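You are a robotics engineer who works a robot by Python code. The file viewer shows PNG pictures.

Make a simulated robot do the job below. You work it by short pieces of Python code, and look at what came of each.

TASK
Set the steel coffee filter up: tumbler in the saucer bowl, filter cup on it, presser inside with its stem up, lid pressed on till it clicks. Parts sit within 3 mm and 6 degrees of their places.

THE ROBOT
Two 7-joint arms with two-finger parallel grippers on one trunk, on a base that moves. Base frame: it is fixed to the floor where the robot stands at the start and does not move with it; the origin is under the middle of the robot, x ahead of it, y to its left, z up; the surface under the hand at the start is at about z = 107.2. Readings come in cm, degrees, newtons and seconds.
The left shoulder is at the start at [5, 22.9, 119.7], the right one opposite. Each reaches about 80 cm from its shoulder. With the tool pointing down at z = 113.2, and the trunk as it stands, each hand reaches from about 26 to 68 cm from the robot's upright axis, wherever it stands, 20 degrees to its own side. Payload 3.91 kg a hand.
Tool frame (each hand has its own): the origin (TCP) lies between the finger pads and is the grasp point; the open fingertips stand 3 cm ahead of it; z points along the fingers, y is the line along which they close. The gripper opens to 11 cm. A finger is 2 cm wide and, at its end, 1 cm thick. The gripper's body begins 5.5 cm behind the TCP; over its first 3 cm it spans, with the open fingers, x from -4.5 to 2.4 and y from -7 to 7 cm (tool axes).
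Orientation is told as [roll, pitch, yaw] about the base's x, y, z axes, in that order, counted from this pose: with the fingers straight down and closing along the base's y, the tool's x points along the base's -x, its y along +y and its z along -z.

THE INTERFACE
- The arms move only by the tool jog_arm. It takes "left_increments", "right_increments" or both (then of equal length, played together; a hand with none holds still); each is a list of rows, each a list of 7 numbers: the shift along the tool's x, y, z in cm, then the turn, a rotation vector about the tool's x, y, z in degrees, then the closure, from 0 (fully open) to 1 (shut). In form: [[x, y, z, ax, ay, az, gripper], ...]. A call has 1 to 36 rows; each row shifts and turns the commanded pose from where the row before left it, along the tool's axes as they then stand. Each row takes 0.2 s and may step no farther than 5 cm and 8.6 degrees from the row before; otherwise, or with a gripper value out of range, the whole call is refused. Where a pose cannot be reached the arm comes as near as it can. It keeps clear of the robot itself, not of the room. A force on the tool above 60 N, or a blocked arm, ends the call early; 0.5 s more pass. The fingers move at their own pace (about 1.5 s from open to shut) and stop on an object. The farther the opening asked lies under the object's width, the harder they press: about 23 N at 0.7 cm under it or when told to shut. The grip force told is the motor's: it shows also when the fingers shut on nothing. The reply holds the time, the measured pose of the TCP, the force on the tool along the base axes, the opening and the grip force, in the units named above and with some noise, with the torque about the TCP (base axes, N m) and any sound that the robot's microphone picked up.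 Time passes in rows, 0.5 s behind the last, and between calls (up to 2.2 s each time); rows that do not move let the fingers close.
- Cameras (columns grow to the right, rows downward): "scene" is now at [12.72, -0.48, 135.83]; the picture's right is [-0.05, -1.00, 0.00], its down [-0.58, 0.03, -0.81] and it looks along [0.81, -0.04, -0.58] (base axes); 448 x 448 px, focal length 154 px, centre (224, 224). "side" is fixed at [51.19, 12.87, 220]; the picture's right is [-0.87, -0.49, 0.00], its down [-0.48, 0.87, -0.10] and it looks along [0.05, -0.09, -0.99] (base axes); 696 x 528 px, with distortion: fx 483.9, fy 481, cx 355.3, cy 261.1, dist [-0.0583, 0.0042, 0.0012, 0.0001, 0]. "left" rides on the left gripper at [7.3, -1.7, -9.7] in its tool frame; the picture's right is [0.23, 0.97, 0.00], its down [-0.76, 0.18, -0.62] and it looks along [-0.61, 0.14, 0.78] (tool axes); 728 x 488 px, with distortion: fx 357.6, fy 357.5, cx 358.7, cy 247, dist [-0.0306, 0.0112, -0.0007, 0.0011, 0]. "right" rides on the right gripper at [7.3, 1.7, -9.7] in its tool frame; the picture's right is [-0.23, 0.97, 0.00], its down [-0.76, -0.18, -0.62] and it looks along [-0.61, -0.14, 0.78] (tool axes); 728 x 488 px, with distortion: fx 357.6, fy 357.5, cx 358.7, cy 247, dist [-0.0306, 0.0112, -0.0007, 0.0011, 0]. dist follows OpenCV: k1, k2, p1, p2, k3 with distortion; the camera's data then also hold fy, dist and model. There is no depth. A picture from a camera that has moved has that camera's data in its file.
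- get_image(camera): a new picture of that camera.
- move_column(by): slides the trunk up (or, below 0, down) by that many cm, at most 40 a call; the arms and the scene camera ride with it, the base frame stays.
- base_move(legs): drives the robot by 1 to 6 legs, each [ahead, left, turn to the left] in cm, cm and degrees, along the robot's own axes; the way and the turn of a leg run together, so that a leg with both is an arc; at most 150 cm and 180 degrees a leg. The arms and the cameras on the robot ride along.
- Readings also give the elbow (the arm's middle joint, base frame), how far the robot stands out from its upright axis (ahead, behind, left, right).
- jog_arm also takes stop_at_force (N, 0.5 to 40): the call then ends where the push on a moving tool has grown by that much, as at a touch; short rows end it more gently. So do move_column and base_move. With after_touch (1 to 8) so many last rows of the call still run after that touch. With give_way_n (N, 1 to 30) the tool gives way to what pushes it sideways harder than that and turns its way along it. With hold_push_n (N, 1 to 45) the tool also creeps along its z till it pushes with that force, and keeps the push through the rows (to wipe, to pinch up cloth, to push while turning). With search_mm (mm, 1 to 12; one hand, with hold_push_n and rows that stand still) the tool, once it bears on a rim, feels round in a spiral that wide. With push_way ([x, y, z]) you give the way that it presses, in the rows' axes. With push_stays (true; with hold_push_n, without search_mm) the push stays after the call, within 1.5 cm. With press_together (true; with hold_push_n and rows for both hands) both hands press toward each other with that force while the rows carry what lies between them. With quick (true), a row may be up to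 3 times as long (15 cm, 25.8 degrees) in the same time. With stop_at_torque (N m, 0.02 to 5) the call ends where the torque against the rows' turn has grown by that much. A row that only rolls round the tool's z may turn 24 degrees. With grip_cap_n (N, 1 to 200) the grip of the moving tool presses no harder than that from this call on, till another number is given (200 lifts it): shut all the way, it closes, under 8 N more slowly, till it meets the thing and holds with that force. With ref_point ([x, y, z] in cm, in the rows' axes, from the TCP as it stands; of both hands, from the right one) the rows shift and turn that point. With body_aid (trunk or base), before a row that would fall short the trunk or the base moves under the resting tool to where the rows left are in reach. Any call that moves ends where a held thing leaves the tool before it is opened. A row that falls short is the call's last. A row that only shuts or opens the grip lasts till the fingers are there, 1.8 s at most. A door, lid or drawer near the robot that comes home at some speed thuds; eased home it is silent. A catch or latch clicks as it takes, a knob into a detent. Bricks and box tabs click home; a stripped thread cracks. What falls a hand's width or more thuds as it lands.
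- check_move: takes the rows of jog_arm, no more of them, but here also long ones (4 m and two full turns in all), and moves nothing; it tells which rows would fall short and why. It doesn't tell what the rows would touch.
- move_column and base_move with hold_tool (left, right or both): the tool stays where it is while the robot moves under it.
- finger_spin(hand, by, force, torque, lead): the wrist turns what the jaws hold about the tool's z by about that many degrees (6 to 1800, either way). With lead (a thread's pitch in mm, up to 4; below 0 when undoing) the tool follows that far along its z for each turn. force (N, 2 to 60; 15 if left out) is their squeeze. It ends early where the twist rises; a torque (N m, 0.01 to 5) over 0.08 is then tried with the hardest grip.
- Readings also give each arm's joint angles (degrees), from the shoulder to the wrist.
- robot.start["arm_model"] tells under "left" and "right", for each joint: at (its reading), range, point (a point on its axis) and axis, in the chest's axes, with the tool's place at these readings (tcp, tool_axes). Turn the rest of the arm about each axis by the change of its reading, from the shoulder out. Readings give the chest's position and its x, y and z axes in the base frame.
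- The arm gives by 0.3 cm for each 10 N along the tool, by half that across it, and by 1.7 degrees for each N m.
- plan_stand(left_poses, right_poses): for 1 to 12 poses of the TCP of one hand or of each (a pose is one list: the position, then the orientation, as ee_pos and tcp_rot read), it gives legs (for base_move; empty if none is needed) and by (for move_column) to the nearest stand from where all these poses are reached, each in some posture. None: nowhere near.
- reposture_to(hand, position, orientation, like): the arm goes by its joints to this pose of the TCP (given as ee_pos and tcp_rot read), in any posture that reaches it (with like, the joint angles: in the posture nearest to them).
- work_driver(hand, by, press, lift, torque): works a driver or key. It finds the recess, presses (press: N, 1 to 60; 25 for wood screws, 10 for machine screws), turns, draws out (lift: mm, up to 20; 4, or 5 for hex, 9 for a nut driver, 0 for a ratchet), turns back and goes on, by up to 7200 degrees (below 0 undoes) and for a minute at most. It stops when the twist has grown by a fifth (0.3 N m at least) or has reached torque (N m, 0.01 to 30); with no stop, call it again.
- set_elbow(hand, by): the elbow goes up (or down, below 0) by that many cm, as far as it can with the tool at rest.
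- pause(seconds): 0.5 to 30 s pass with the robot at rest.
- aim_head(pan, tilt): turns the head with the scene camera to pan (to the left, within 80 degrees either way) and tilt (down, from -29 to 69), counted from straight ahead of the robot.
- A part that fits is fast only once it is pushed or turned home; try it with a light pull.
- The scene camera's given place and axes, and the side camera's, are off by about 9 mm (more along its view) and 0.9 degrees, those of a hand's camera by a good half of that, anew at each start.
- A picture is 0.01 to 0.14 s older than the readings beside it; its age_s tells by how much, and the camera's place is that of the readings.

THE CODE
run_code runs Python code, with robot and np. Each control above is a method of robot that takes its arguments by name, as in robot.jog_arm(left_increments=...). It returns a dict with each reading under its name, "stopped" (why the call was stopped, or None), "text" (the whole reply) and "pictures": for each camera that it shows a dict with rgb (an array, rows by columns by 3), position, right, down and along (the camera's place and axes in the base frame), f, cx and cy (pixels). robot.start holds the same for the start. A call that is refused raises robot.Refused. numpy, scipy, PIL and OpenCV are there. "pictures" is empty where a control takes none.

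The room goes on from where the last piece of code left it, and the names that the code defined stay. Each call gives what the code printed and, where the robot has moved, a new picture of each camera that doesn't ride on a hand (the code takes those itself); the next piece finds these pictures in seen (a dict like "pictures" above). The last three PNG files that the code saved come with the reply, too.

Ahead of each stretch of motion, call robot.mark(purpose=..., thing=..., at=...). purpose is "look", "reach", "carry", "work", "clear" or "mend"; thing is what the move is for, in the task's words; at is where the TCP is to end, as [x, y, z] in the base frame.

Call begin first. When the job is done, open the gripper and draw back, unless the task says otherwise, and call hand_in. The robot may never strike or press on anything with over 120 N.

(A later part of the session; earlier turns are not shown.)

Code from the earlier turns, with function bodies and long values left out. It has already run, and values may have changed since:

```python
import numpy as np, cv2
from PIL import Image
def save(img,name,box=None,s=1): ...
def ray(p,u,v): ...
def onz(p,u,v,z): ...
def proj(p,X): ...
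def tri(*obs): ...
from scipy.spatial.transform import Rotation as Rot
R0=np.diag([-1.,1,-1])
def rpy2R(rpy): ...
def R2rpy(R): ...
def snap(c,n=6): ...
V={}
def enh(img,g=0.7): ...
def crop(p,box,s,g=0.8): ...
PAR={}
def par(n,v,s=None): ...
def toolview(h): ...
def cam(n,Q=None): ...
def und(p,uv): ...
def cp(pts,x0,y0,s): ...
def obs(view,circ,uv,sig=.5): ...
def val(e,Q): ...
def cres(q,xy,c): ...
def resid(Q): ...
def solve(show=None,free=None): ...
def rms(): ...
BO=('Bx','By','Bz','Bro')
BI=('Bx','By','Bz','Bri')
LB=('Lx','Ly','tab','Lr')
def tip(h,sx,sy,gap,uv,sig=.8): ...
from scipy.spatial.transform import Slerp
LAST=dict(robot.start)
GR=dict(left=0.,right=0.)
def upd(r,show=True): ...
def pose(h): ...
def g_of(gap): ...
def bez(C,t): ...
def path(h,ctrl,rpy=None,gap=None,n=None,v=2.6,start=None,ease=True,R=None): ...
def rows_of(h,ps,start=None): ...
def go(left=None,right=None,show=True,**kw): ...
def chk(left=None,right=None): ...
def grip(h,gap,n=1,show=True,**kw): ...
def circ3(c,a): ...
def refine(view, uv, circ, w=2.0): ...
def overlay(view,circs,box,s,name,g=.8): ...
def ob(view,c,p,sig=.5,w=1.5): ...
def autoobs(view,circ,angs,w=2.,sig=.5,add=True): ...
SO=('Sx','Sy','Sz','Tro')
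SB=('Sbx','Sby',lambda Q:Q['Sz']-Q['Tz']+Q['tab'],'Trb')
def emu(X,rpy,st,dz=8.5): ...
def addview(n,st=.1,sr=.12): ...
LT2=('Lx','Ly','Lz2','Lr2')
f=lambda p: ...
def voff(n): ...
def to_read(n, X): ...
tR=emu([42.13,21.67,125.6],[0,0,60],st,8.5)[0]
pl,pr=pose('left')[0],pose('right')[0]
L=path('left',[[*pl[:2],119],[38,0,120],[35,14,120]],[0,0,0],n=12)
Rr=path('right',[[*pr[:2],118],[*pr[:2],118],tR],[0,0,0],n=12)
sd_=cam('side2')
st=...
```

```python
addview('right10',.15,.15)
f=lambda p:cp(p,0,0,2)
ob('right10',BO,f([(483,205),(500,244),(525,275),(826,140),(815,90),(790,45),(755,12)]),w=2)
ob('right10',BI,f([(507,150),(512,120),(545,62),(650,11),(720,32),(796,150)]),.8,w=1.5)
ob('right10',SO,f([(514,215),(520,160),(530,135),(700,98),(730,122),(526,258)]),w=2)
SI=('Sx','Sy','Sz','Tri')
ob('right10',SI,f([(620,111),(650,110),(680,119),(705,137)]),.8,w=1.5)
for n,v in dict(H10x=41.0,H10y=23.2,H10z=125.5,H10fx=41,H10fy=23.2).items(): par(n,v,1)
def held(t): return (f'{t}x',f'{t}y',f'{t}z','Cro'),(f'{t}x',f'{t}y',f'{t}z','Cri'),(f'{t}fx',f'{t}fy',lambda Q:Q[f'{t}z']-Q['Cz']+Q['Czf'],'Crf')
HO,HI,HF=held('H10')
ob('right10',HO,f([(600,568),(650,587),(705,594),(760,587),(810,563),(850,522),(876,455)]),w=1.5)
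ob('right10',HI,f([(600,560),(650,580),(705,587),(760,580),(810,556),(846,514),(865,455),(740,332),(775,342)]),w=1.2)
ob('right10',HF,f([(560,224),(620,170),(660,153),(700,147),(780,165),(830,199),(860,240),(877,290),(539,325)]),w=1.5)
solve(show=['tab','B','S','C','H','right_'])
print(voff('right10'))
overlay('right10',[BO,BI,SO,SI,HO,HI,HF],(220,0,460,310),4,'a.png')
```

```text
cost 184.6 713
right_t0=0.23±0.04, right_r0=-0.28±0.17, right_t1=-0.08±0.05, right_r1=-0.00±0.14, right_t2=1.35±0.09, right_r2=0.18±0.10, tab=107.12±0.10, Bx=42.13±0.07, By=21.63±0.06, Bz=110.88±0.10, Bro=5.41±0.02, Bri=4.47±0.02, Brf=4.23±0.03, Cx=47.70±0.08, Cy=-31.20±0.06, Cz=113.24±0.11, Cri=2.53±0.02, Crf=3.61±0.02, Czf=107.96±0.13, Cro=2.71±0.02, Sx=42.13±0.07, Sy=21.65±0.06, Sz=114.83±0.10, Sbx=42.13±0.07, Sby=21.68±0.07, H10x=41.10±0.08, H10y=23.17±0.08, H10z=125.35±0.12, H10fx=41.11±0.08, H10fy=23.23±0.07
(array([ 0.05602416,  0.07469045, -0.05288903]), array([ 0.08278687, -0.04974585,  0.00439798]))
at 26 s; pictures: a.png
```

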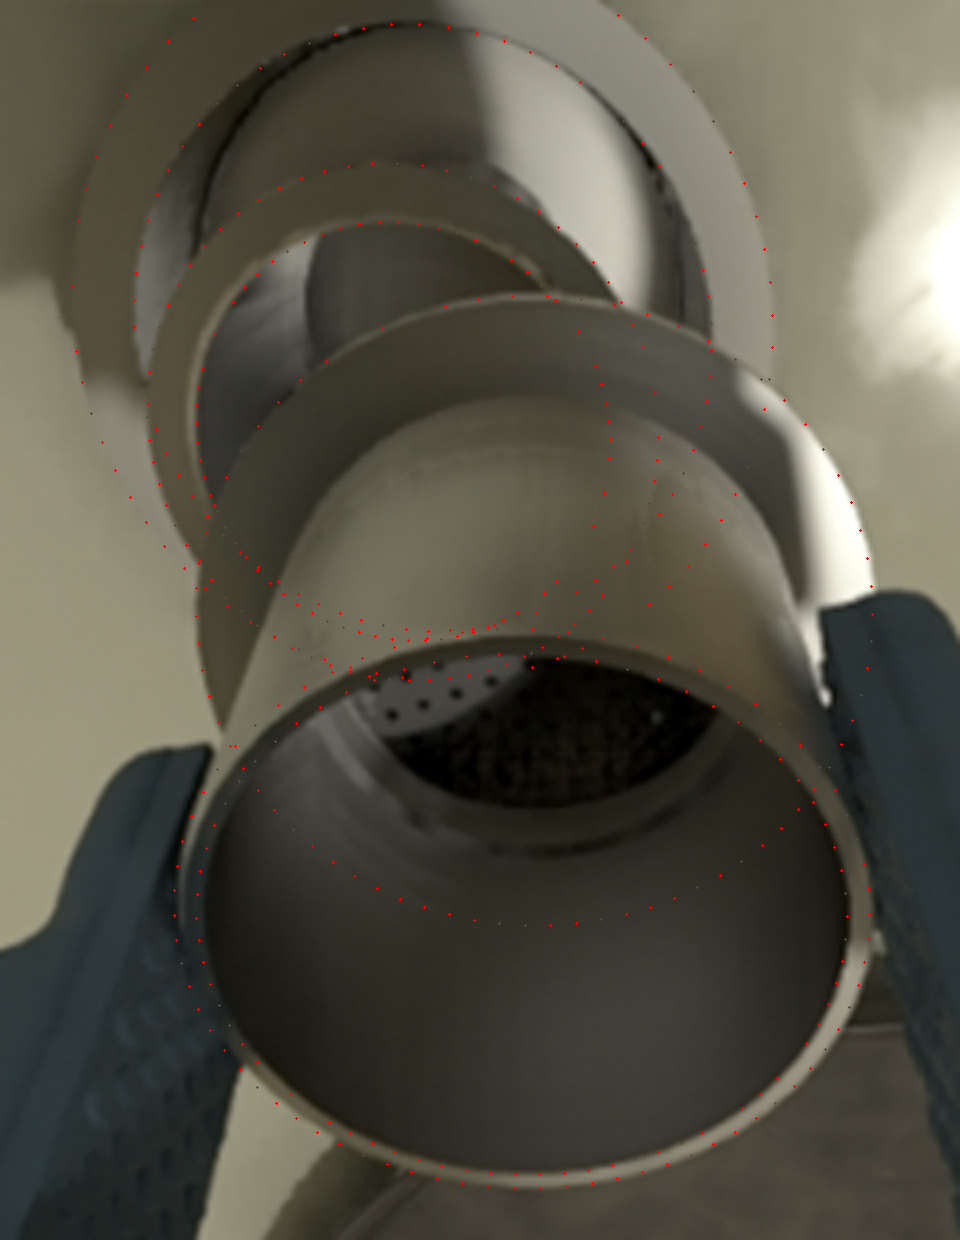

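```python
p0,R=pose('right'); d=np.array([PAR['Sx']-PAR['H10fx'],PAR['Sy']-PAR['H10fy'],-3.8])
robot.mark(purpose='carry',thing='filter cup',at=[*(p0+d)[:2],120.7])
go(right=path('right',[p0+d*[1,1,.3],p0+d],n=6),show=False);print(pose('right')[0],LAST['right_tcp_rot'],p0+d)
def rideon(vold,vnew,X):
    a,b=cam(vold),cam(vnew); return b['position']+b['M']@a['M'].T@(np.array(X)-a['position'])
V['right11']=snap('right');addview('right11',.15,.15)
Xr=rideon('right10','right11',[PAR['H10x'],PAR['H10y'],PAR['H10z']]);Xf=rideon('right10','right11',[val(e,PAR) for e in HF[:3]])
print(Xr,Xf)
overlay('right11',[BO,BI,SO,(*Xr,'Cro'),(*Xf,'Crf')],(220,20,480,310),4,'a.png')
```

```text
[ 41.87  21.68 121.94] [-0.1, -0.1, 60.6] [ 42.0406639   21.50562522 121.97      ]
[ 42.08146593  21.56256896 121.70945475] [ 42.08131377  21.60320779 116.43185184]
at 28 s; pictures: scene, side, a.png
```

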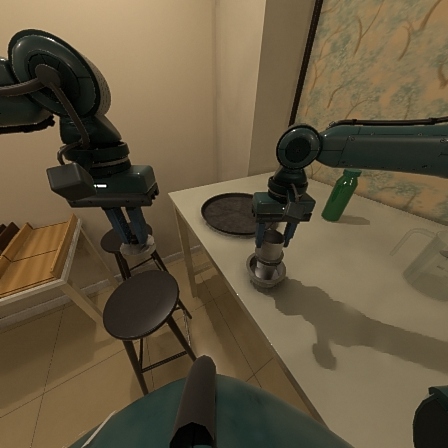

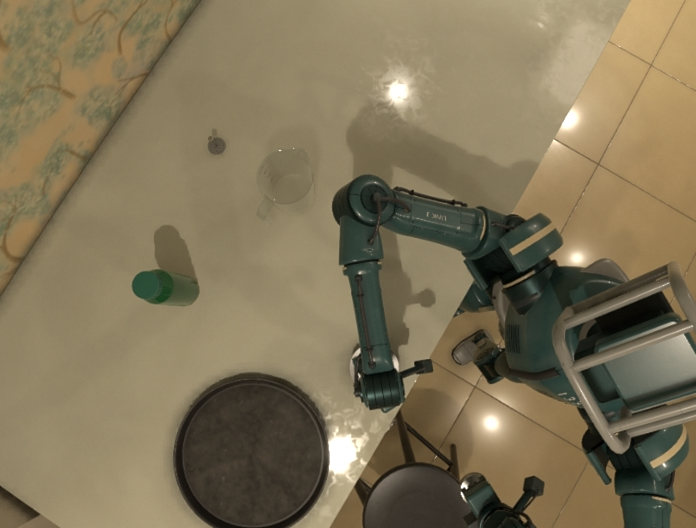

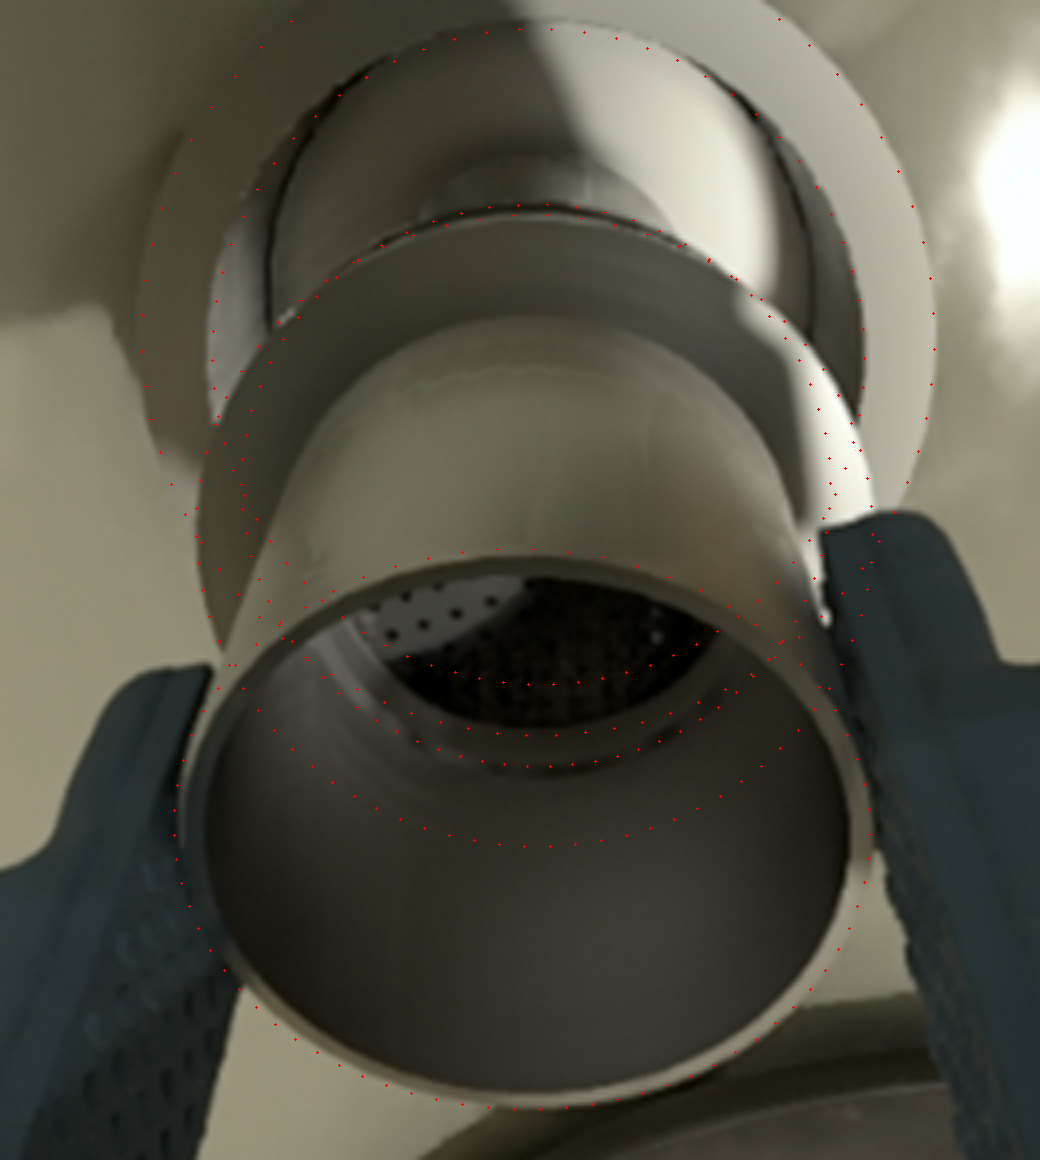

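```python
def vfree(n): return [f'{n}_v{k}{i}' for k in 'tr' for i in range(3)]
f=lambda p:cp(p,220,20,4)
ob('right11',BO,f([(137,300),(145,215),(172,150),(800,28),(860,95),(912,190),(936,310),(925,440)]),w=1.5)
ob('right11',BI,f([(206,340),(213,265),(238,195),(560,19),(640,35),(830,205),(858,280),(864,370)]),.7,w=1.5)
obs('right11',SO,f([(450,213),(530,202),(610,213)]),1)
ob('right11',SB,f([(620,180),(650,203)]),.8)
solve(free=vfree('right11'));print(voff('right11'))
Xf=rideon('right10','right11',[val(e,PAR) for e in HF[:3]]);Xr=rideon('right10','right11',[PAR['H10x'],PAR['H10y'],PAR['H10z']])
e=np.array([PAR['Sx'],PAR['Sy']])-Xf[:2];print(Xf,Xr,e)
assert np.linalg.norm(e)<.3
p0,R=pose('right')
go(right=[(p0+[*e,-z],R,GR['right']) for z in (.25,.55,.8,1.0,1.15,1.3,1.42,1.54,1.66,1.78,1.9)],stop_at_force=2.5)
V['right12']=snap('right');addview('right12',.15,.15);V['scene12']=snap('scene');V['left12']=snap('left')
Xr=rideon('right10','right12',[PAR['H10x'],PAR['H10y'],PAR['H10z']]);Xf=rideon('right10','right12',[val(e,PAR) for e in HF[:3]])
print(Xr,Xf)
overlay('right12',[BO,BI,SB,(*Xr,'Cro'),(*Xf,'Crf')],(220,20,480,310),4,'a.png')
overlay('scene12',[],(230,220,310,300),12,'b.png')
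```

```text
cost 191.5 740

(array([ 0.00956388,  0.07283333, -0.23373709]), array([ 0.07374324, -0.07079013,  0.00514835]))
[ 42.10799943  21.69476795 116.21036315] [ 42.101635    21.64733628 121.48790555] [ 0.02040279 -0.04282653]
time: 29.9
left_ee_pos: [15.02, 31.47, 128.45]
left_tcp_rot: [0.0, 0.1, 61.0]
left_force: [0.0, -0.5, 0.2]
left_moment: [-0.03, 0.0, 0.03]
left_finger_gap: 1.66
left_grasp_force: 20.4
left_joint angles: [126.6, 41.5, -94.6, 113.8, -56.8, 96.9, -106.3]
left_elbow: [-14.16, 36.44, 142.66]
right_ee_pos: [41.99, 21.6, 120.68]
right_tcp_rot: [-0.1, -0.1, 60.6]
right_force: [0.3, 1.5, 0.1]
right_moment: [0.02, 0.0, 0.02]
right_finger_gap: 5.41
right_grasp_force: 13.8
right_joint angles: [121.1, 40.3, -105.2, 112.1, 113.6, -86.7, 67.9]
right_elbow: [59.28, -3.01, 141.04]
right joints allow a turn about the tool's z of: [120.0, -240.0]
trunk travel left (down, up): [-50.2, 0.1]
robot x, y, heading: [9.61, -5.84, 60.6]
stands out: [44.1, 29.5, 48.0, 48.0]
chest position: [10.02, -5.77, 128.29]
chest axes: [[0.4916, 0.8708, 0.0001], [-0.8708, 0.4916, 0.0], [0.0, 0.0, 1.0]]
head pan, tilt: [-2.8, 35.7]
stopped in row 8 (right hand): the force on the tool changed by as much as was asked; the commanded pose now lies on the row's line, as far along as the tool got
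[ 41.99418601  21.53895802 120.47439405] [ 41.989943    21.5881667  115.19686579]
at 30 s; pictures: scene, side, a.png, b.png
```

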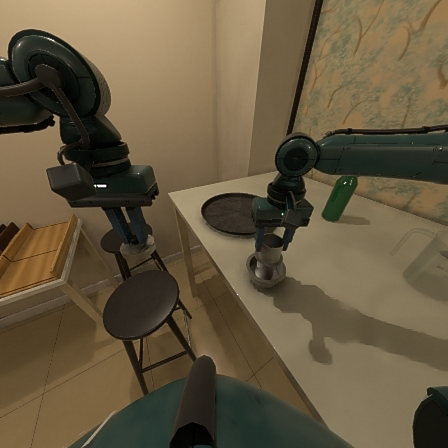

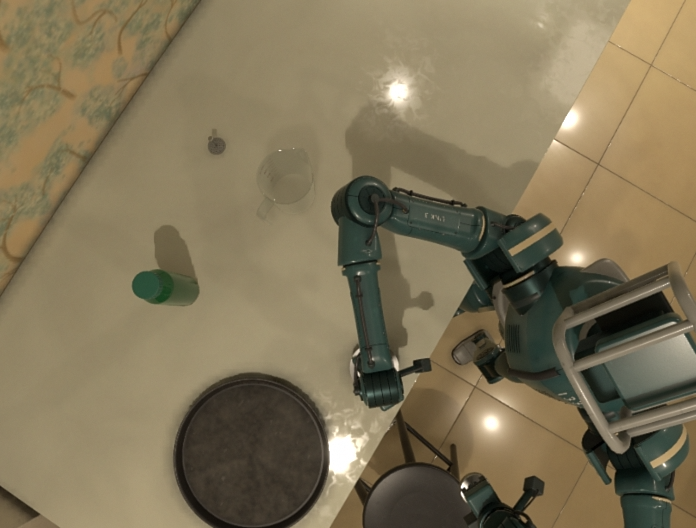

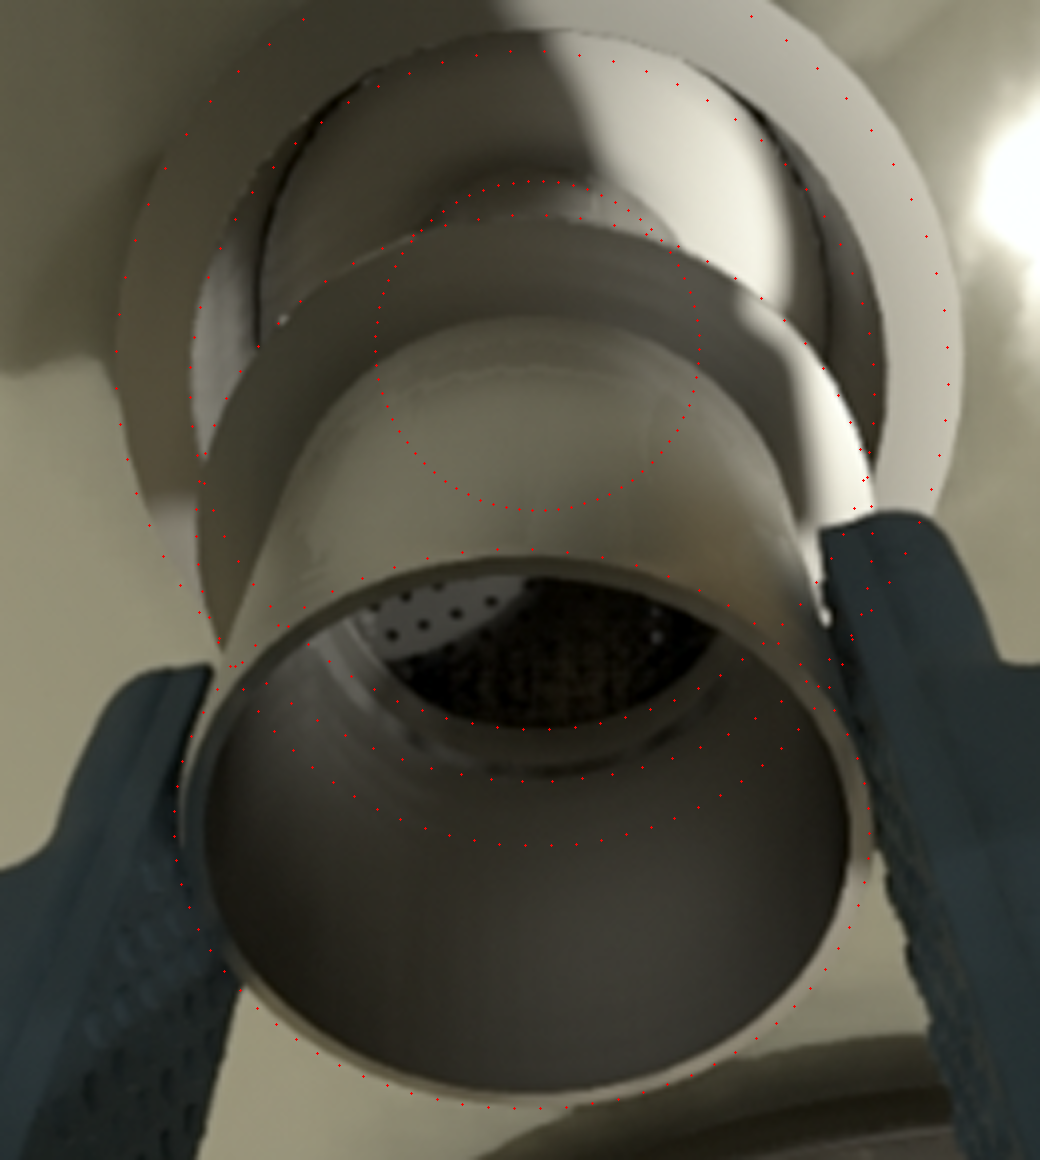

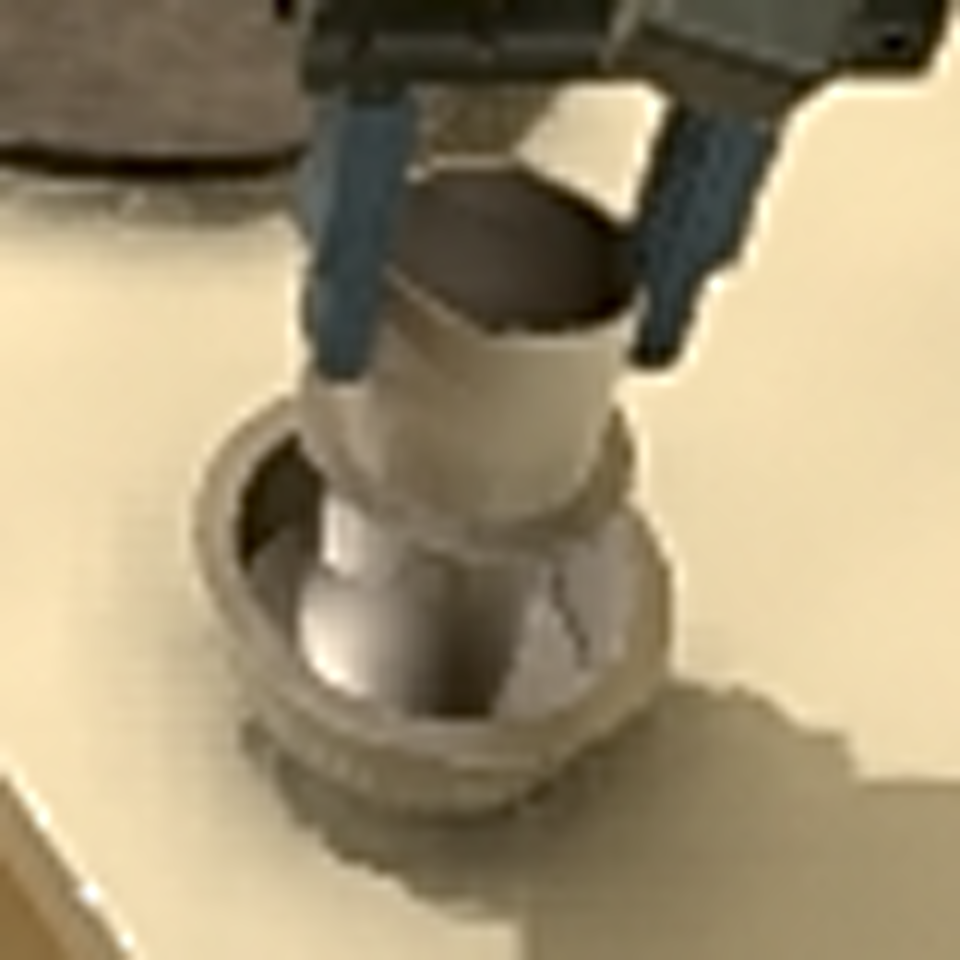

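```python
f=lambda p:cp(p,220,20,4)
def bowlobs(v):
    ob(v,BO,f([(117,340),(124,260),(150,180),(800,25),(870,92),(930,195),(963,330),(955,450),(150,515)]),w=1.8)
    ob(v,BI,f([(191,380),(197,295),(222,222),(560,30),(660,48),(850,220),(880,310),(886,400)]),.7,w=1.5)
bowlobs('right12');solve(free=vfree('right12'));print(voff('right12'))
Xr=rideon('right10','right12',[PAR['H10x'],PAR['H10y'],PAR['H10z']]);Xf=rideon('right10','right12',[val(e,PAR) for e in HF[:3]]);print(Xr,Xf)
assert Xf[2]<115.25
robot.mark(purpose='clear',thing='filter cup',at=list(pose('right')[0]))
grip('right',7.2,show=False)
V['right13']=snap('right');addview('right13',.15,.15)
for a,b in zip(vfree('right13'),vfree('right12')): PAR[a]=PAR[b]
bowlobs('right13')
for n,v in dict(Fx=Xr[0],Fy=Xr[1],Fz=Xr[2],Ffx=Xf[0],Ffy=Xf[1]).items(): par(n,v,1)
FO,FI,FF=held('F')
f2=lambda p:cp(p,0,0,2)
ob('right13',FO,f2([(600,568),(650,587),(705,594),(760,587),(810,563),(850,522),(876,455)]),w=1.5)
ob('right13',FI,f2([(600,560),(650,580),(705,587),(760,580),(810,556),(846,514),(865,455),(740,332),(775,342)]),w=1.2)
ob('right13',FF,f2([(560,224),(780,165),(830,199),(860,240),(877,290),(539,325)]),w=1.5)
solve(free=vfree('right13')+['Fx','Fy','Fz','Ffx','Ffy'])
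overlay('right13',[BO,BI,SB,FO,FI,FF],(220,20,480,310),4,'a.png')
```

```text
cost 197.0 763

(array([ 0.21090741,  0.10586484, -0.17657055]), array([-0.00217521, -0.03483637, -0.00625103]))
[ 42.21105454  21.64395737 120.30057249] [ 42.21002568  21.69296598 115.02304076]
cost 208.6 813
Fx=42.20±0.03, Fy=21.61±0.04, Fz=120.26±0.05, Ffx=42.21±0.02, Ffy=21.68±0.02
at 30 s; pictures: scene, side, a.png
```

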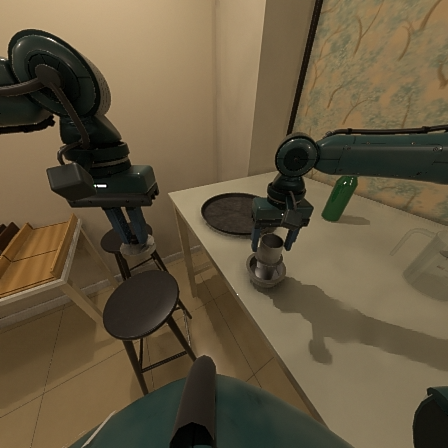

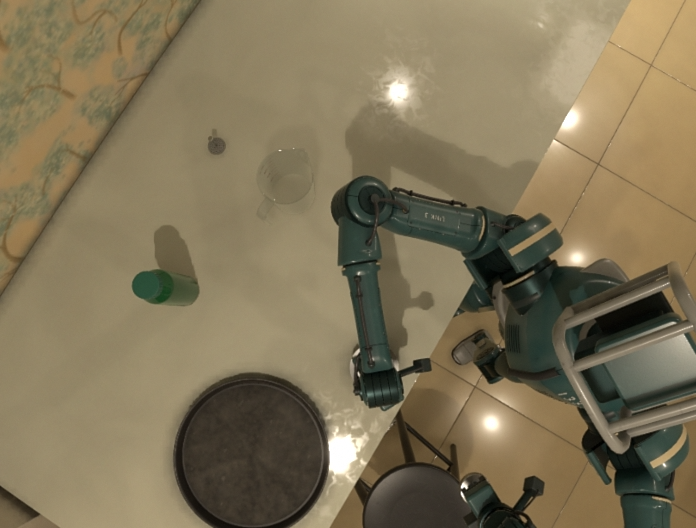

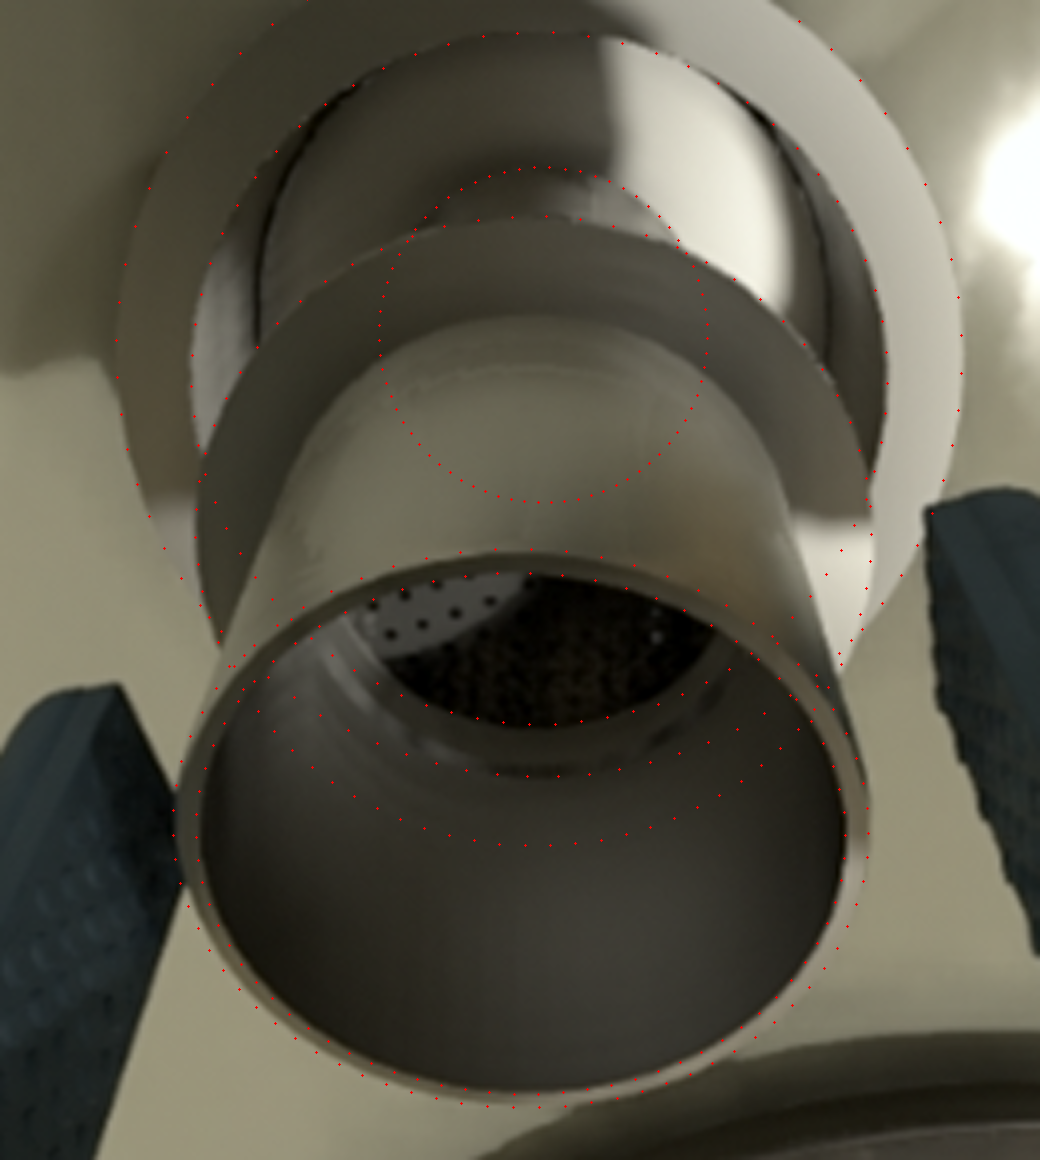

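```python
X,res=tri((cam('side0'),540.5,235.5),(cam('scene0'),361,48));print('box',R0.T@(X-[38.94,-15.05,129.78]),res)
V['scene13']=snap('scene');V['side13']=snap('side')
par('Jx',78.5,1);par('Jy',-4.7,1);par('Jz',120.7,1);par('Jr',5.9,.5);JR=('Jx','Jy','Jz','Jr')
overlay('side13',[JR,(100.5,-5.7,107.3,2.1),(100.5,-5.7,112.6,.55)],(190,115,330,230),9,'a.png')
overlay('scene13',[JR],(368,205,448,305),10,'b.png')
p,R=pose('right');c=cam('rightT');M=c['M']
box=np.array([V['rightT']['position']+M@[a,b,d] for a in(-1.5,1.5) for b in(-1.5,1.5) for d in(-.2,-3.2)])
overlay('scene13',[p+box@R.T],(240,170,330,260),10,'c.png',.5)
```

```text
box [  8.18857634   1.82787102 -11.21960274] [array([ 0.9, -0.4]), array([-2.4,  1.3])]
at 30 s; pictures: a.png, b.png, c.png
```

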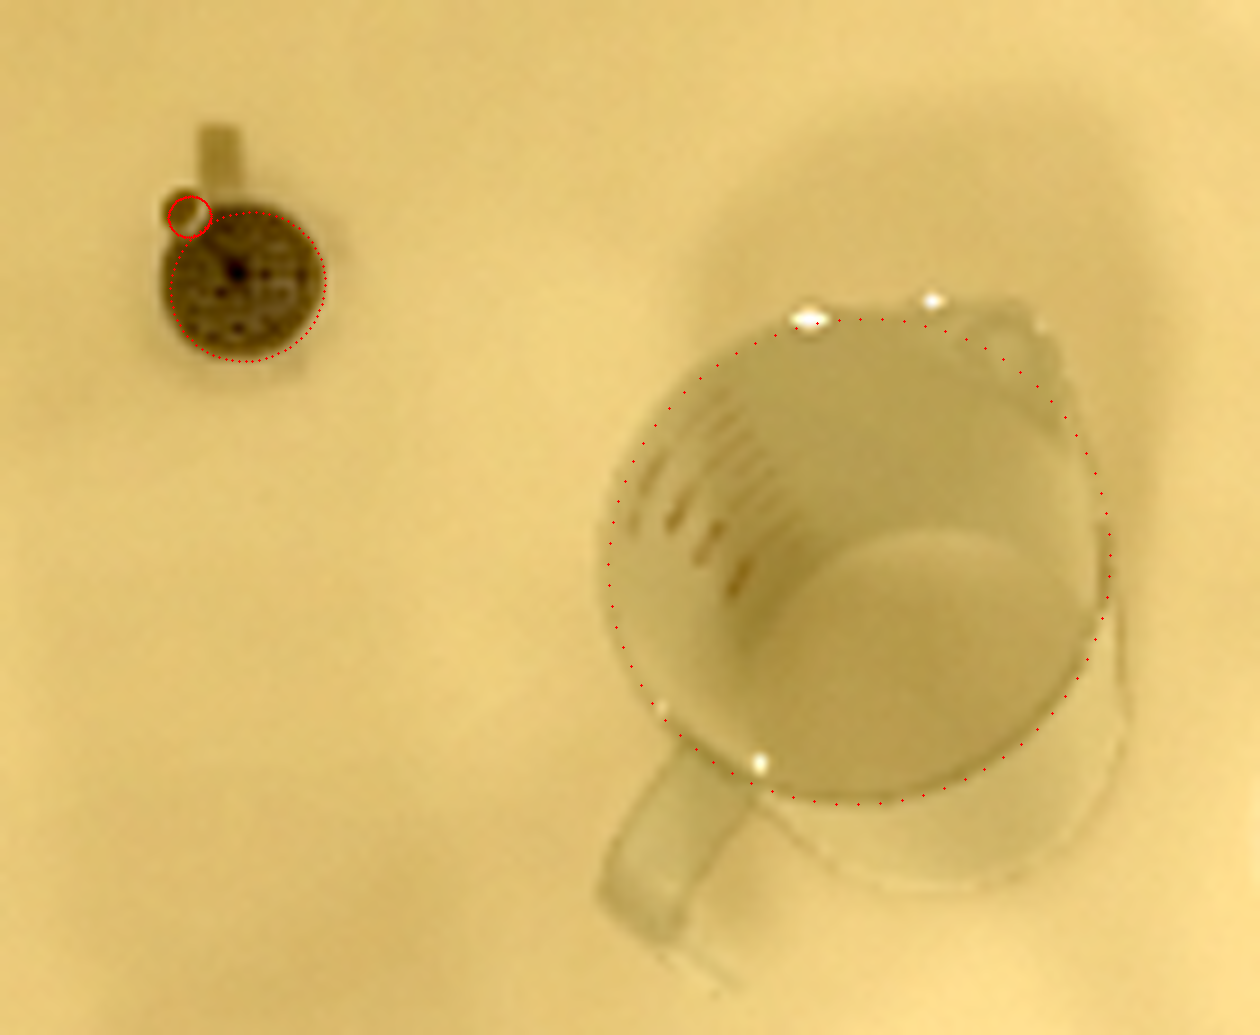

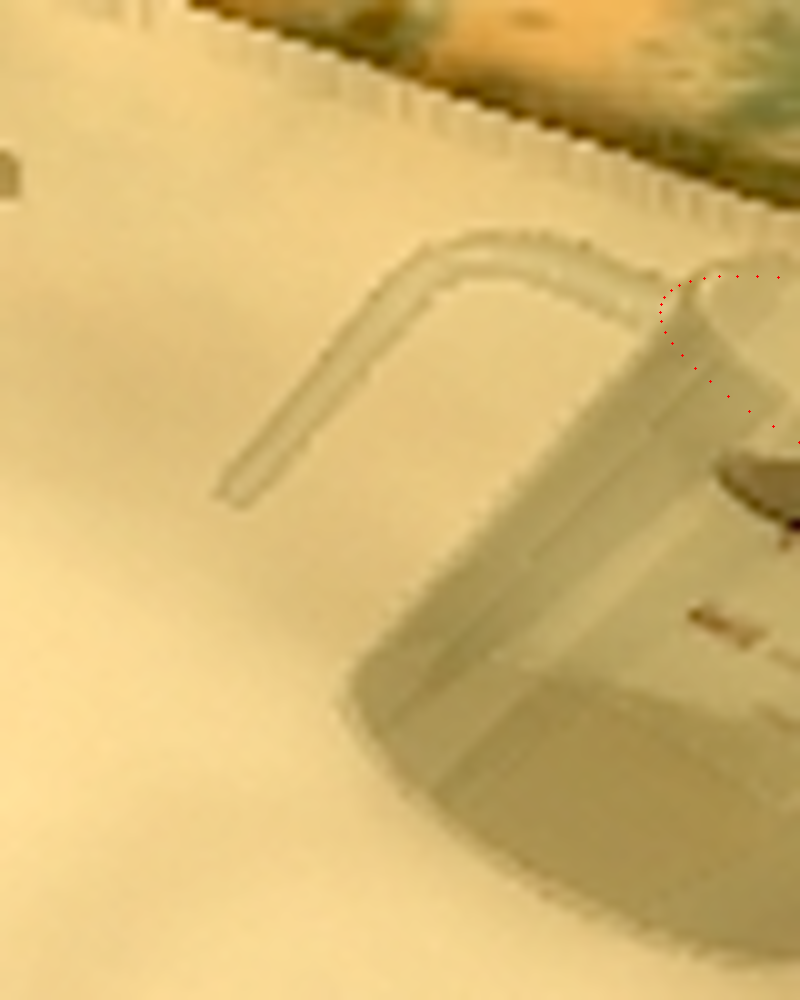

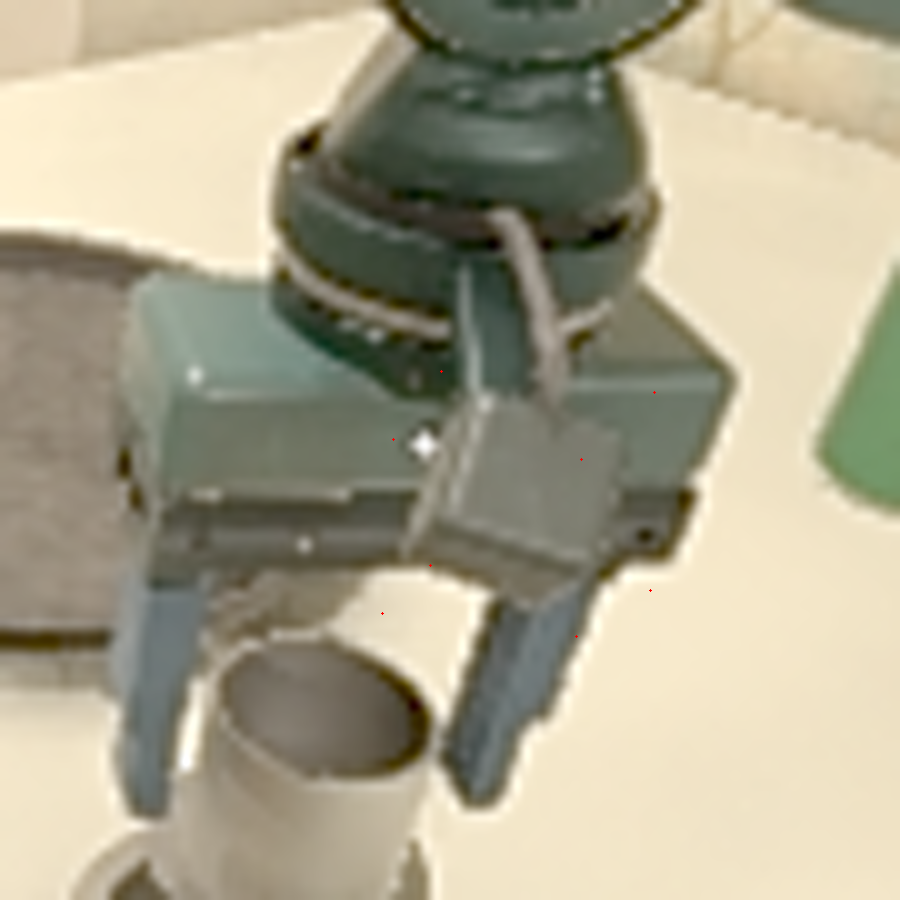

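```python
Rg=rpy2R([0,-26,25]); knob=np.array([100.6,-5.78,112.1]); tg=knob-Rg[:,2]*2.3
pre=tg+[-.9,-.42,5]
print(Rg[:,2],tg,pre, np.linalg.norm(tg-19*Rg[:,2]-[32.42,-12.67,128.3]))
body=np.array([[x,y,z] for x in(-4.8,2.4) for y in(-7,-3.5,0,3.5,7) for z in(-5.5,-11)]+[[x,y,3] for x in(-1,1) for y in(-4.6,4.6)])
def clear(p,R,pts,c,r,top):
    X=p+pts@R.T; d=np.hypot(X[:,0]-c[0],X[:,1]-c[1])-r; h=X[:,2]-top
    return np.min(np.where((d>0)&(h>0),np.hypot(d,h),np.maximum(d,h)))
def report(ps,extra=None):
    pts=np.vstack([body,box]+([extra] if extra is not None else []))
    for p,R,g in ps: print(np.round(p,1),np.round(R2rpy(R)),round(11*(1-g),1),'jug',round(min(clear(p,R,pts,(78.3,-4.6),6.1,122),clear(p,R,pts,(78,-10),2.2,122),clear(p,R,pts,(78.3,3.5),2.5,122)),1),'bottle',round(clear(p,R,pts,(89.5,28.5),3.6,131),1))
p0,Ra=pose('right')
ps=path('right',[[*p0[:2],130],[*p0[:2],131],[*p0[:2],131],[62,26,129],[84,12,131],[97,-2,134],[pre[0],pre[1],130],pre],n=26)
sl=Slerp([0,1],Rot.from_matrix([Ra,Rg]));g0=GR['right'];g1=g_of(4)
sm=lambda t:(lambda u:u*u*(3-2*u))(float(np.clip(t,0,1)))
ps=[(p,sl(sm((i-4)/17)).as_matrix(),g0+(g1-g0)*sm((i-5)/15)) for i,(p,_,_) in enumerate(ps)]
report(ps+[(tg,Rg,g1)])
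chk(right=ps+[(tg,Rg,g1),(tg+[.6,0,0],Rg,g1)])
```

```text
[ 0.39729918  0.18526365 -0.89879405] [ 99.68621188  -6.2061064  114.16722631] [ 98.78621188  -6.6261064  119.16722631] 59.8624966986736
[ 42.   21.6 121. ] [-0. -0. 61.] 7.2 jug 31.5 bottle 36.0
[ 42.   21.6 121.8] [-0. -0. 61.] 7.2 jug 31.6 bottle 36.0
[ 42.   21.6 123.2] [-0. -0. 61.] 7.2 jug 31.9 bottle 35.9
[ 42.   21.6 125.2] [-0. -0. 61.] 7.2 jug 32.3 bottle 35.9
[ 42.4  21.6 127.7] [-0. -0. 61.] 7.2 jug 32.8 bottle 35.6
[ 44.6  21.7 129.5] [-0. -0. 60.] 7.2 jug 31.4 bottle 33.6
[ 48.   21.4 130. ] [-0. -1. 59.] 7.2 jug 28.6 bottle 30.6
[ 51.7  20.8 130.3] [-1. -2. 58.] 7.0 jug 25.2 bottle 27.3
[ 55.7  20.  130.4] [-1. -4. 56.] 6.9 jug 21.5 bottle 24.1
[ 59.9  18.8 130.5] [-1. -5. 53.] 6.6 jug 17.6 bottle 21.1
[ 64.2  17.3 130.6] [-2. -7. 51.] 6.4 jug 13.7 bottle 18.8
[ 68.6  15.5 130.7] [ -2. -10.  48.] 6.1 jug 10.1 bottle 17.4
[ 72.9  13.5 130.8] [ -2. -12.  45.] 5.8 jug 7.3 bottle 16.4
[ 77.2  11.3 130.9] [ -2. -14.  42.] 5.4 jug 6.2 bottle 15.1
[ 81.2   8.9 130.9] [ -2. -16.  39.] 5.1 jug 6.8 bottle 13.8
[ 85.    6.4 130.8] [ -2. -19.  36.] 4.8 jug 7.6 bottle 13.9
[ 88.6   3.8 130.6] [ -1. -21.  33.] 4.6 jug 8.4 bottle 15.2
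[ 91.7   1.2 130.1] [ -1. -22.  30.] 4.3 jug 10.1 bottle 17.4
[ 94.4  -1.3 129.2] [ -1. -24.  28.] 4.2 jug 10.8 bottle 19.9
[ 96.5  -3.5 127.9] [ -0. -25.  26.] 4.0 jug 10.4 bottle 22.2
[ 97.9  -5.2 125.9] [ -0. -26.  25.] 4.0 jug 8.6 bottle 24.0
[ 98.5  -6.1 123.7] [  0. -26.  25.] 4.0 jug 6.8 bottle 25.0
[ 98.7  -6.5 121.7] [  0. -26.  25.] 4.0 jug 5.3 bottle 25.4
[ 98.8  -6.6 120.3] [  0. -26.  25.] 4.0 jug 4.3 bottle 25.5
[ 98.8  -6.6 119.5] [  0. -26.  25.] 4.0 jug 3.5 bottle 25.5
[ 98.8  -6.6 119.2] [  0. -26.  25.] 4.0 jug 3.2 bottle 25.5
[ 99.7  -6.2 114.2] [  0. -26.  25.] 4.0 jug 2.0 bottle 25.4
every row is in reach
at 30 s; pictures: scene, side
```

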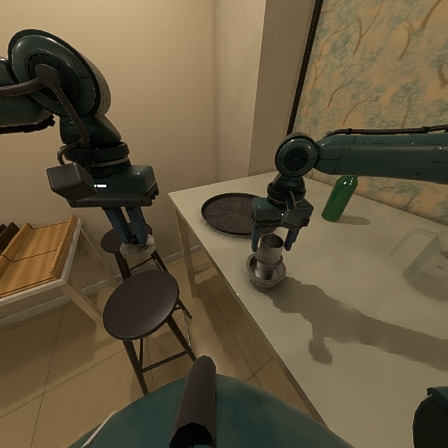

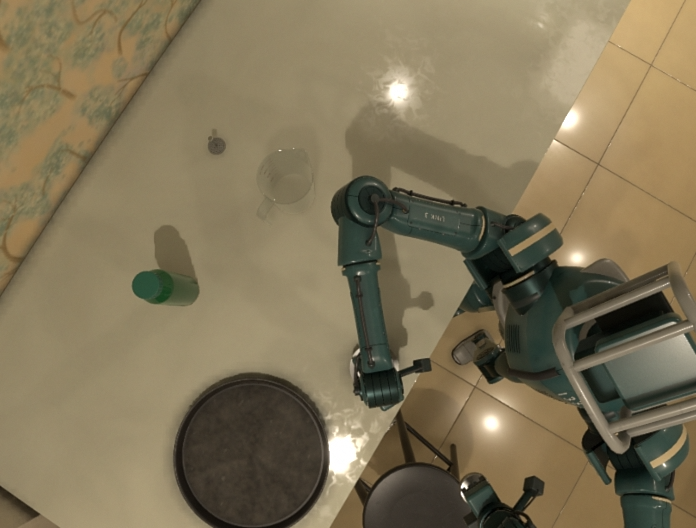

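```python
robot.mark(purpose='reach',thing='presser',at=list(tg))
go(right=ps)
V['right14']=snap('right');addview('right14',.15,.15);V['side14']=snap('side')
overlay('right14',[(100.6,-5.78,107.3,2.15),(100.6,-5.78,112.6,.6)],(0,0,728,400),2,'a.png')
overlay('right14',[],(270,0,450,200),6,'b.png')
```

```text
time: 36.1
left_ee_pos: [15.03, 31.48, 128.45]
left_tcp_rot: [0.0, 0.1, 61.0]
left_force: [-0.1, -0.1, -0.1]
left_moment: [0.0, 0.03, -0.02]
left_finger_gap: 1.66
left_grasp_force: 19.6
left_joint angles: [126.6, 41.5, -94.6, 113.7, -56.8, 97.0, -106.3]
left_elbow: [-14.16, 36.44, 142.66]
right_ee_pos: [98.95, -6.63, 119.17]
right_tcp_rot: [0.0, -26.1, 25.0]
right_force: [-0.4, -0.4, -0.5]
right_moment: [0.0, 0.0, 0.0]
right_finger_gap: 4.13
right_grasp_force: 0.1
right_joint angles: [114.7, 73.7, -109.2, 34.4, 92.3, -72.3, -5.1]
right_elbow: [62.77, -18.53, 131.94]
right joints allow a turn about the tool's z of: [170.0, -160.0]
trunk travel left (down, up): [-50.2, 0.1]
robot x, y, heading: [9.61, -5.84, 60.6]
stands out: [46.4, 29.5, 48.0, 82.2]
chest position: [10.03, -5.76, 128.26]
chest axes: [[0.4916, 0.8708, -0.0001], [-0.8708, 0.4916, 0.0], [0.0, 0.0001, 1.0]]
head pan, tilt: [-2.8, 35.7]
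at 36 s; pictures: scene, side, a.png, b.png
```

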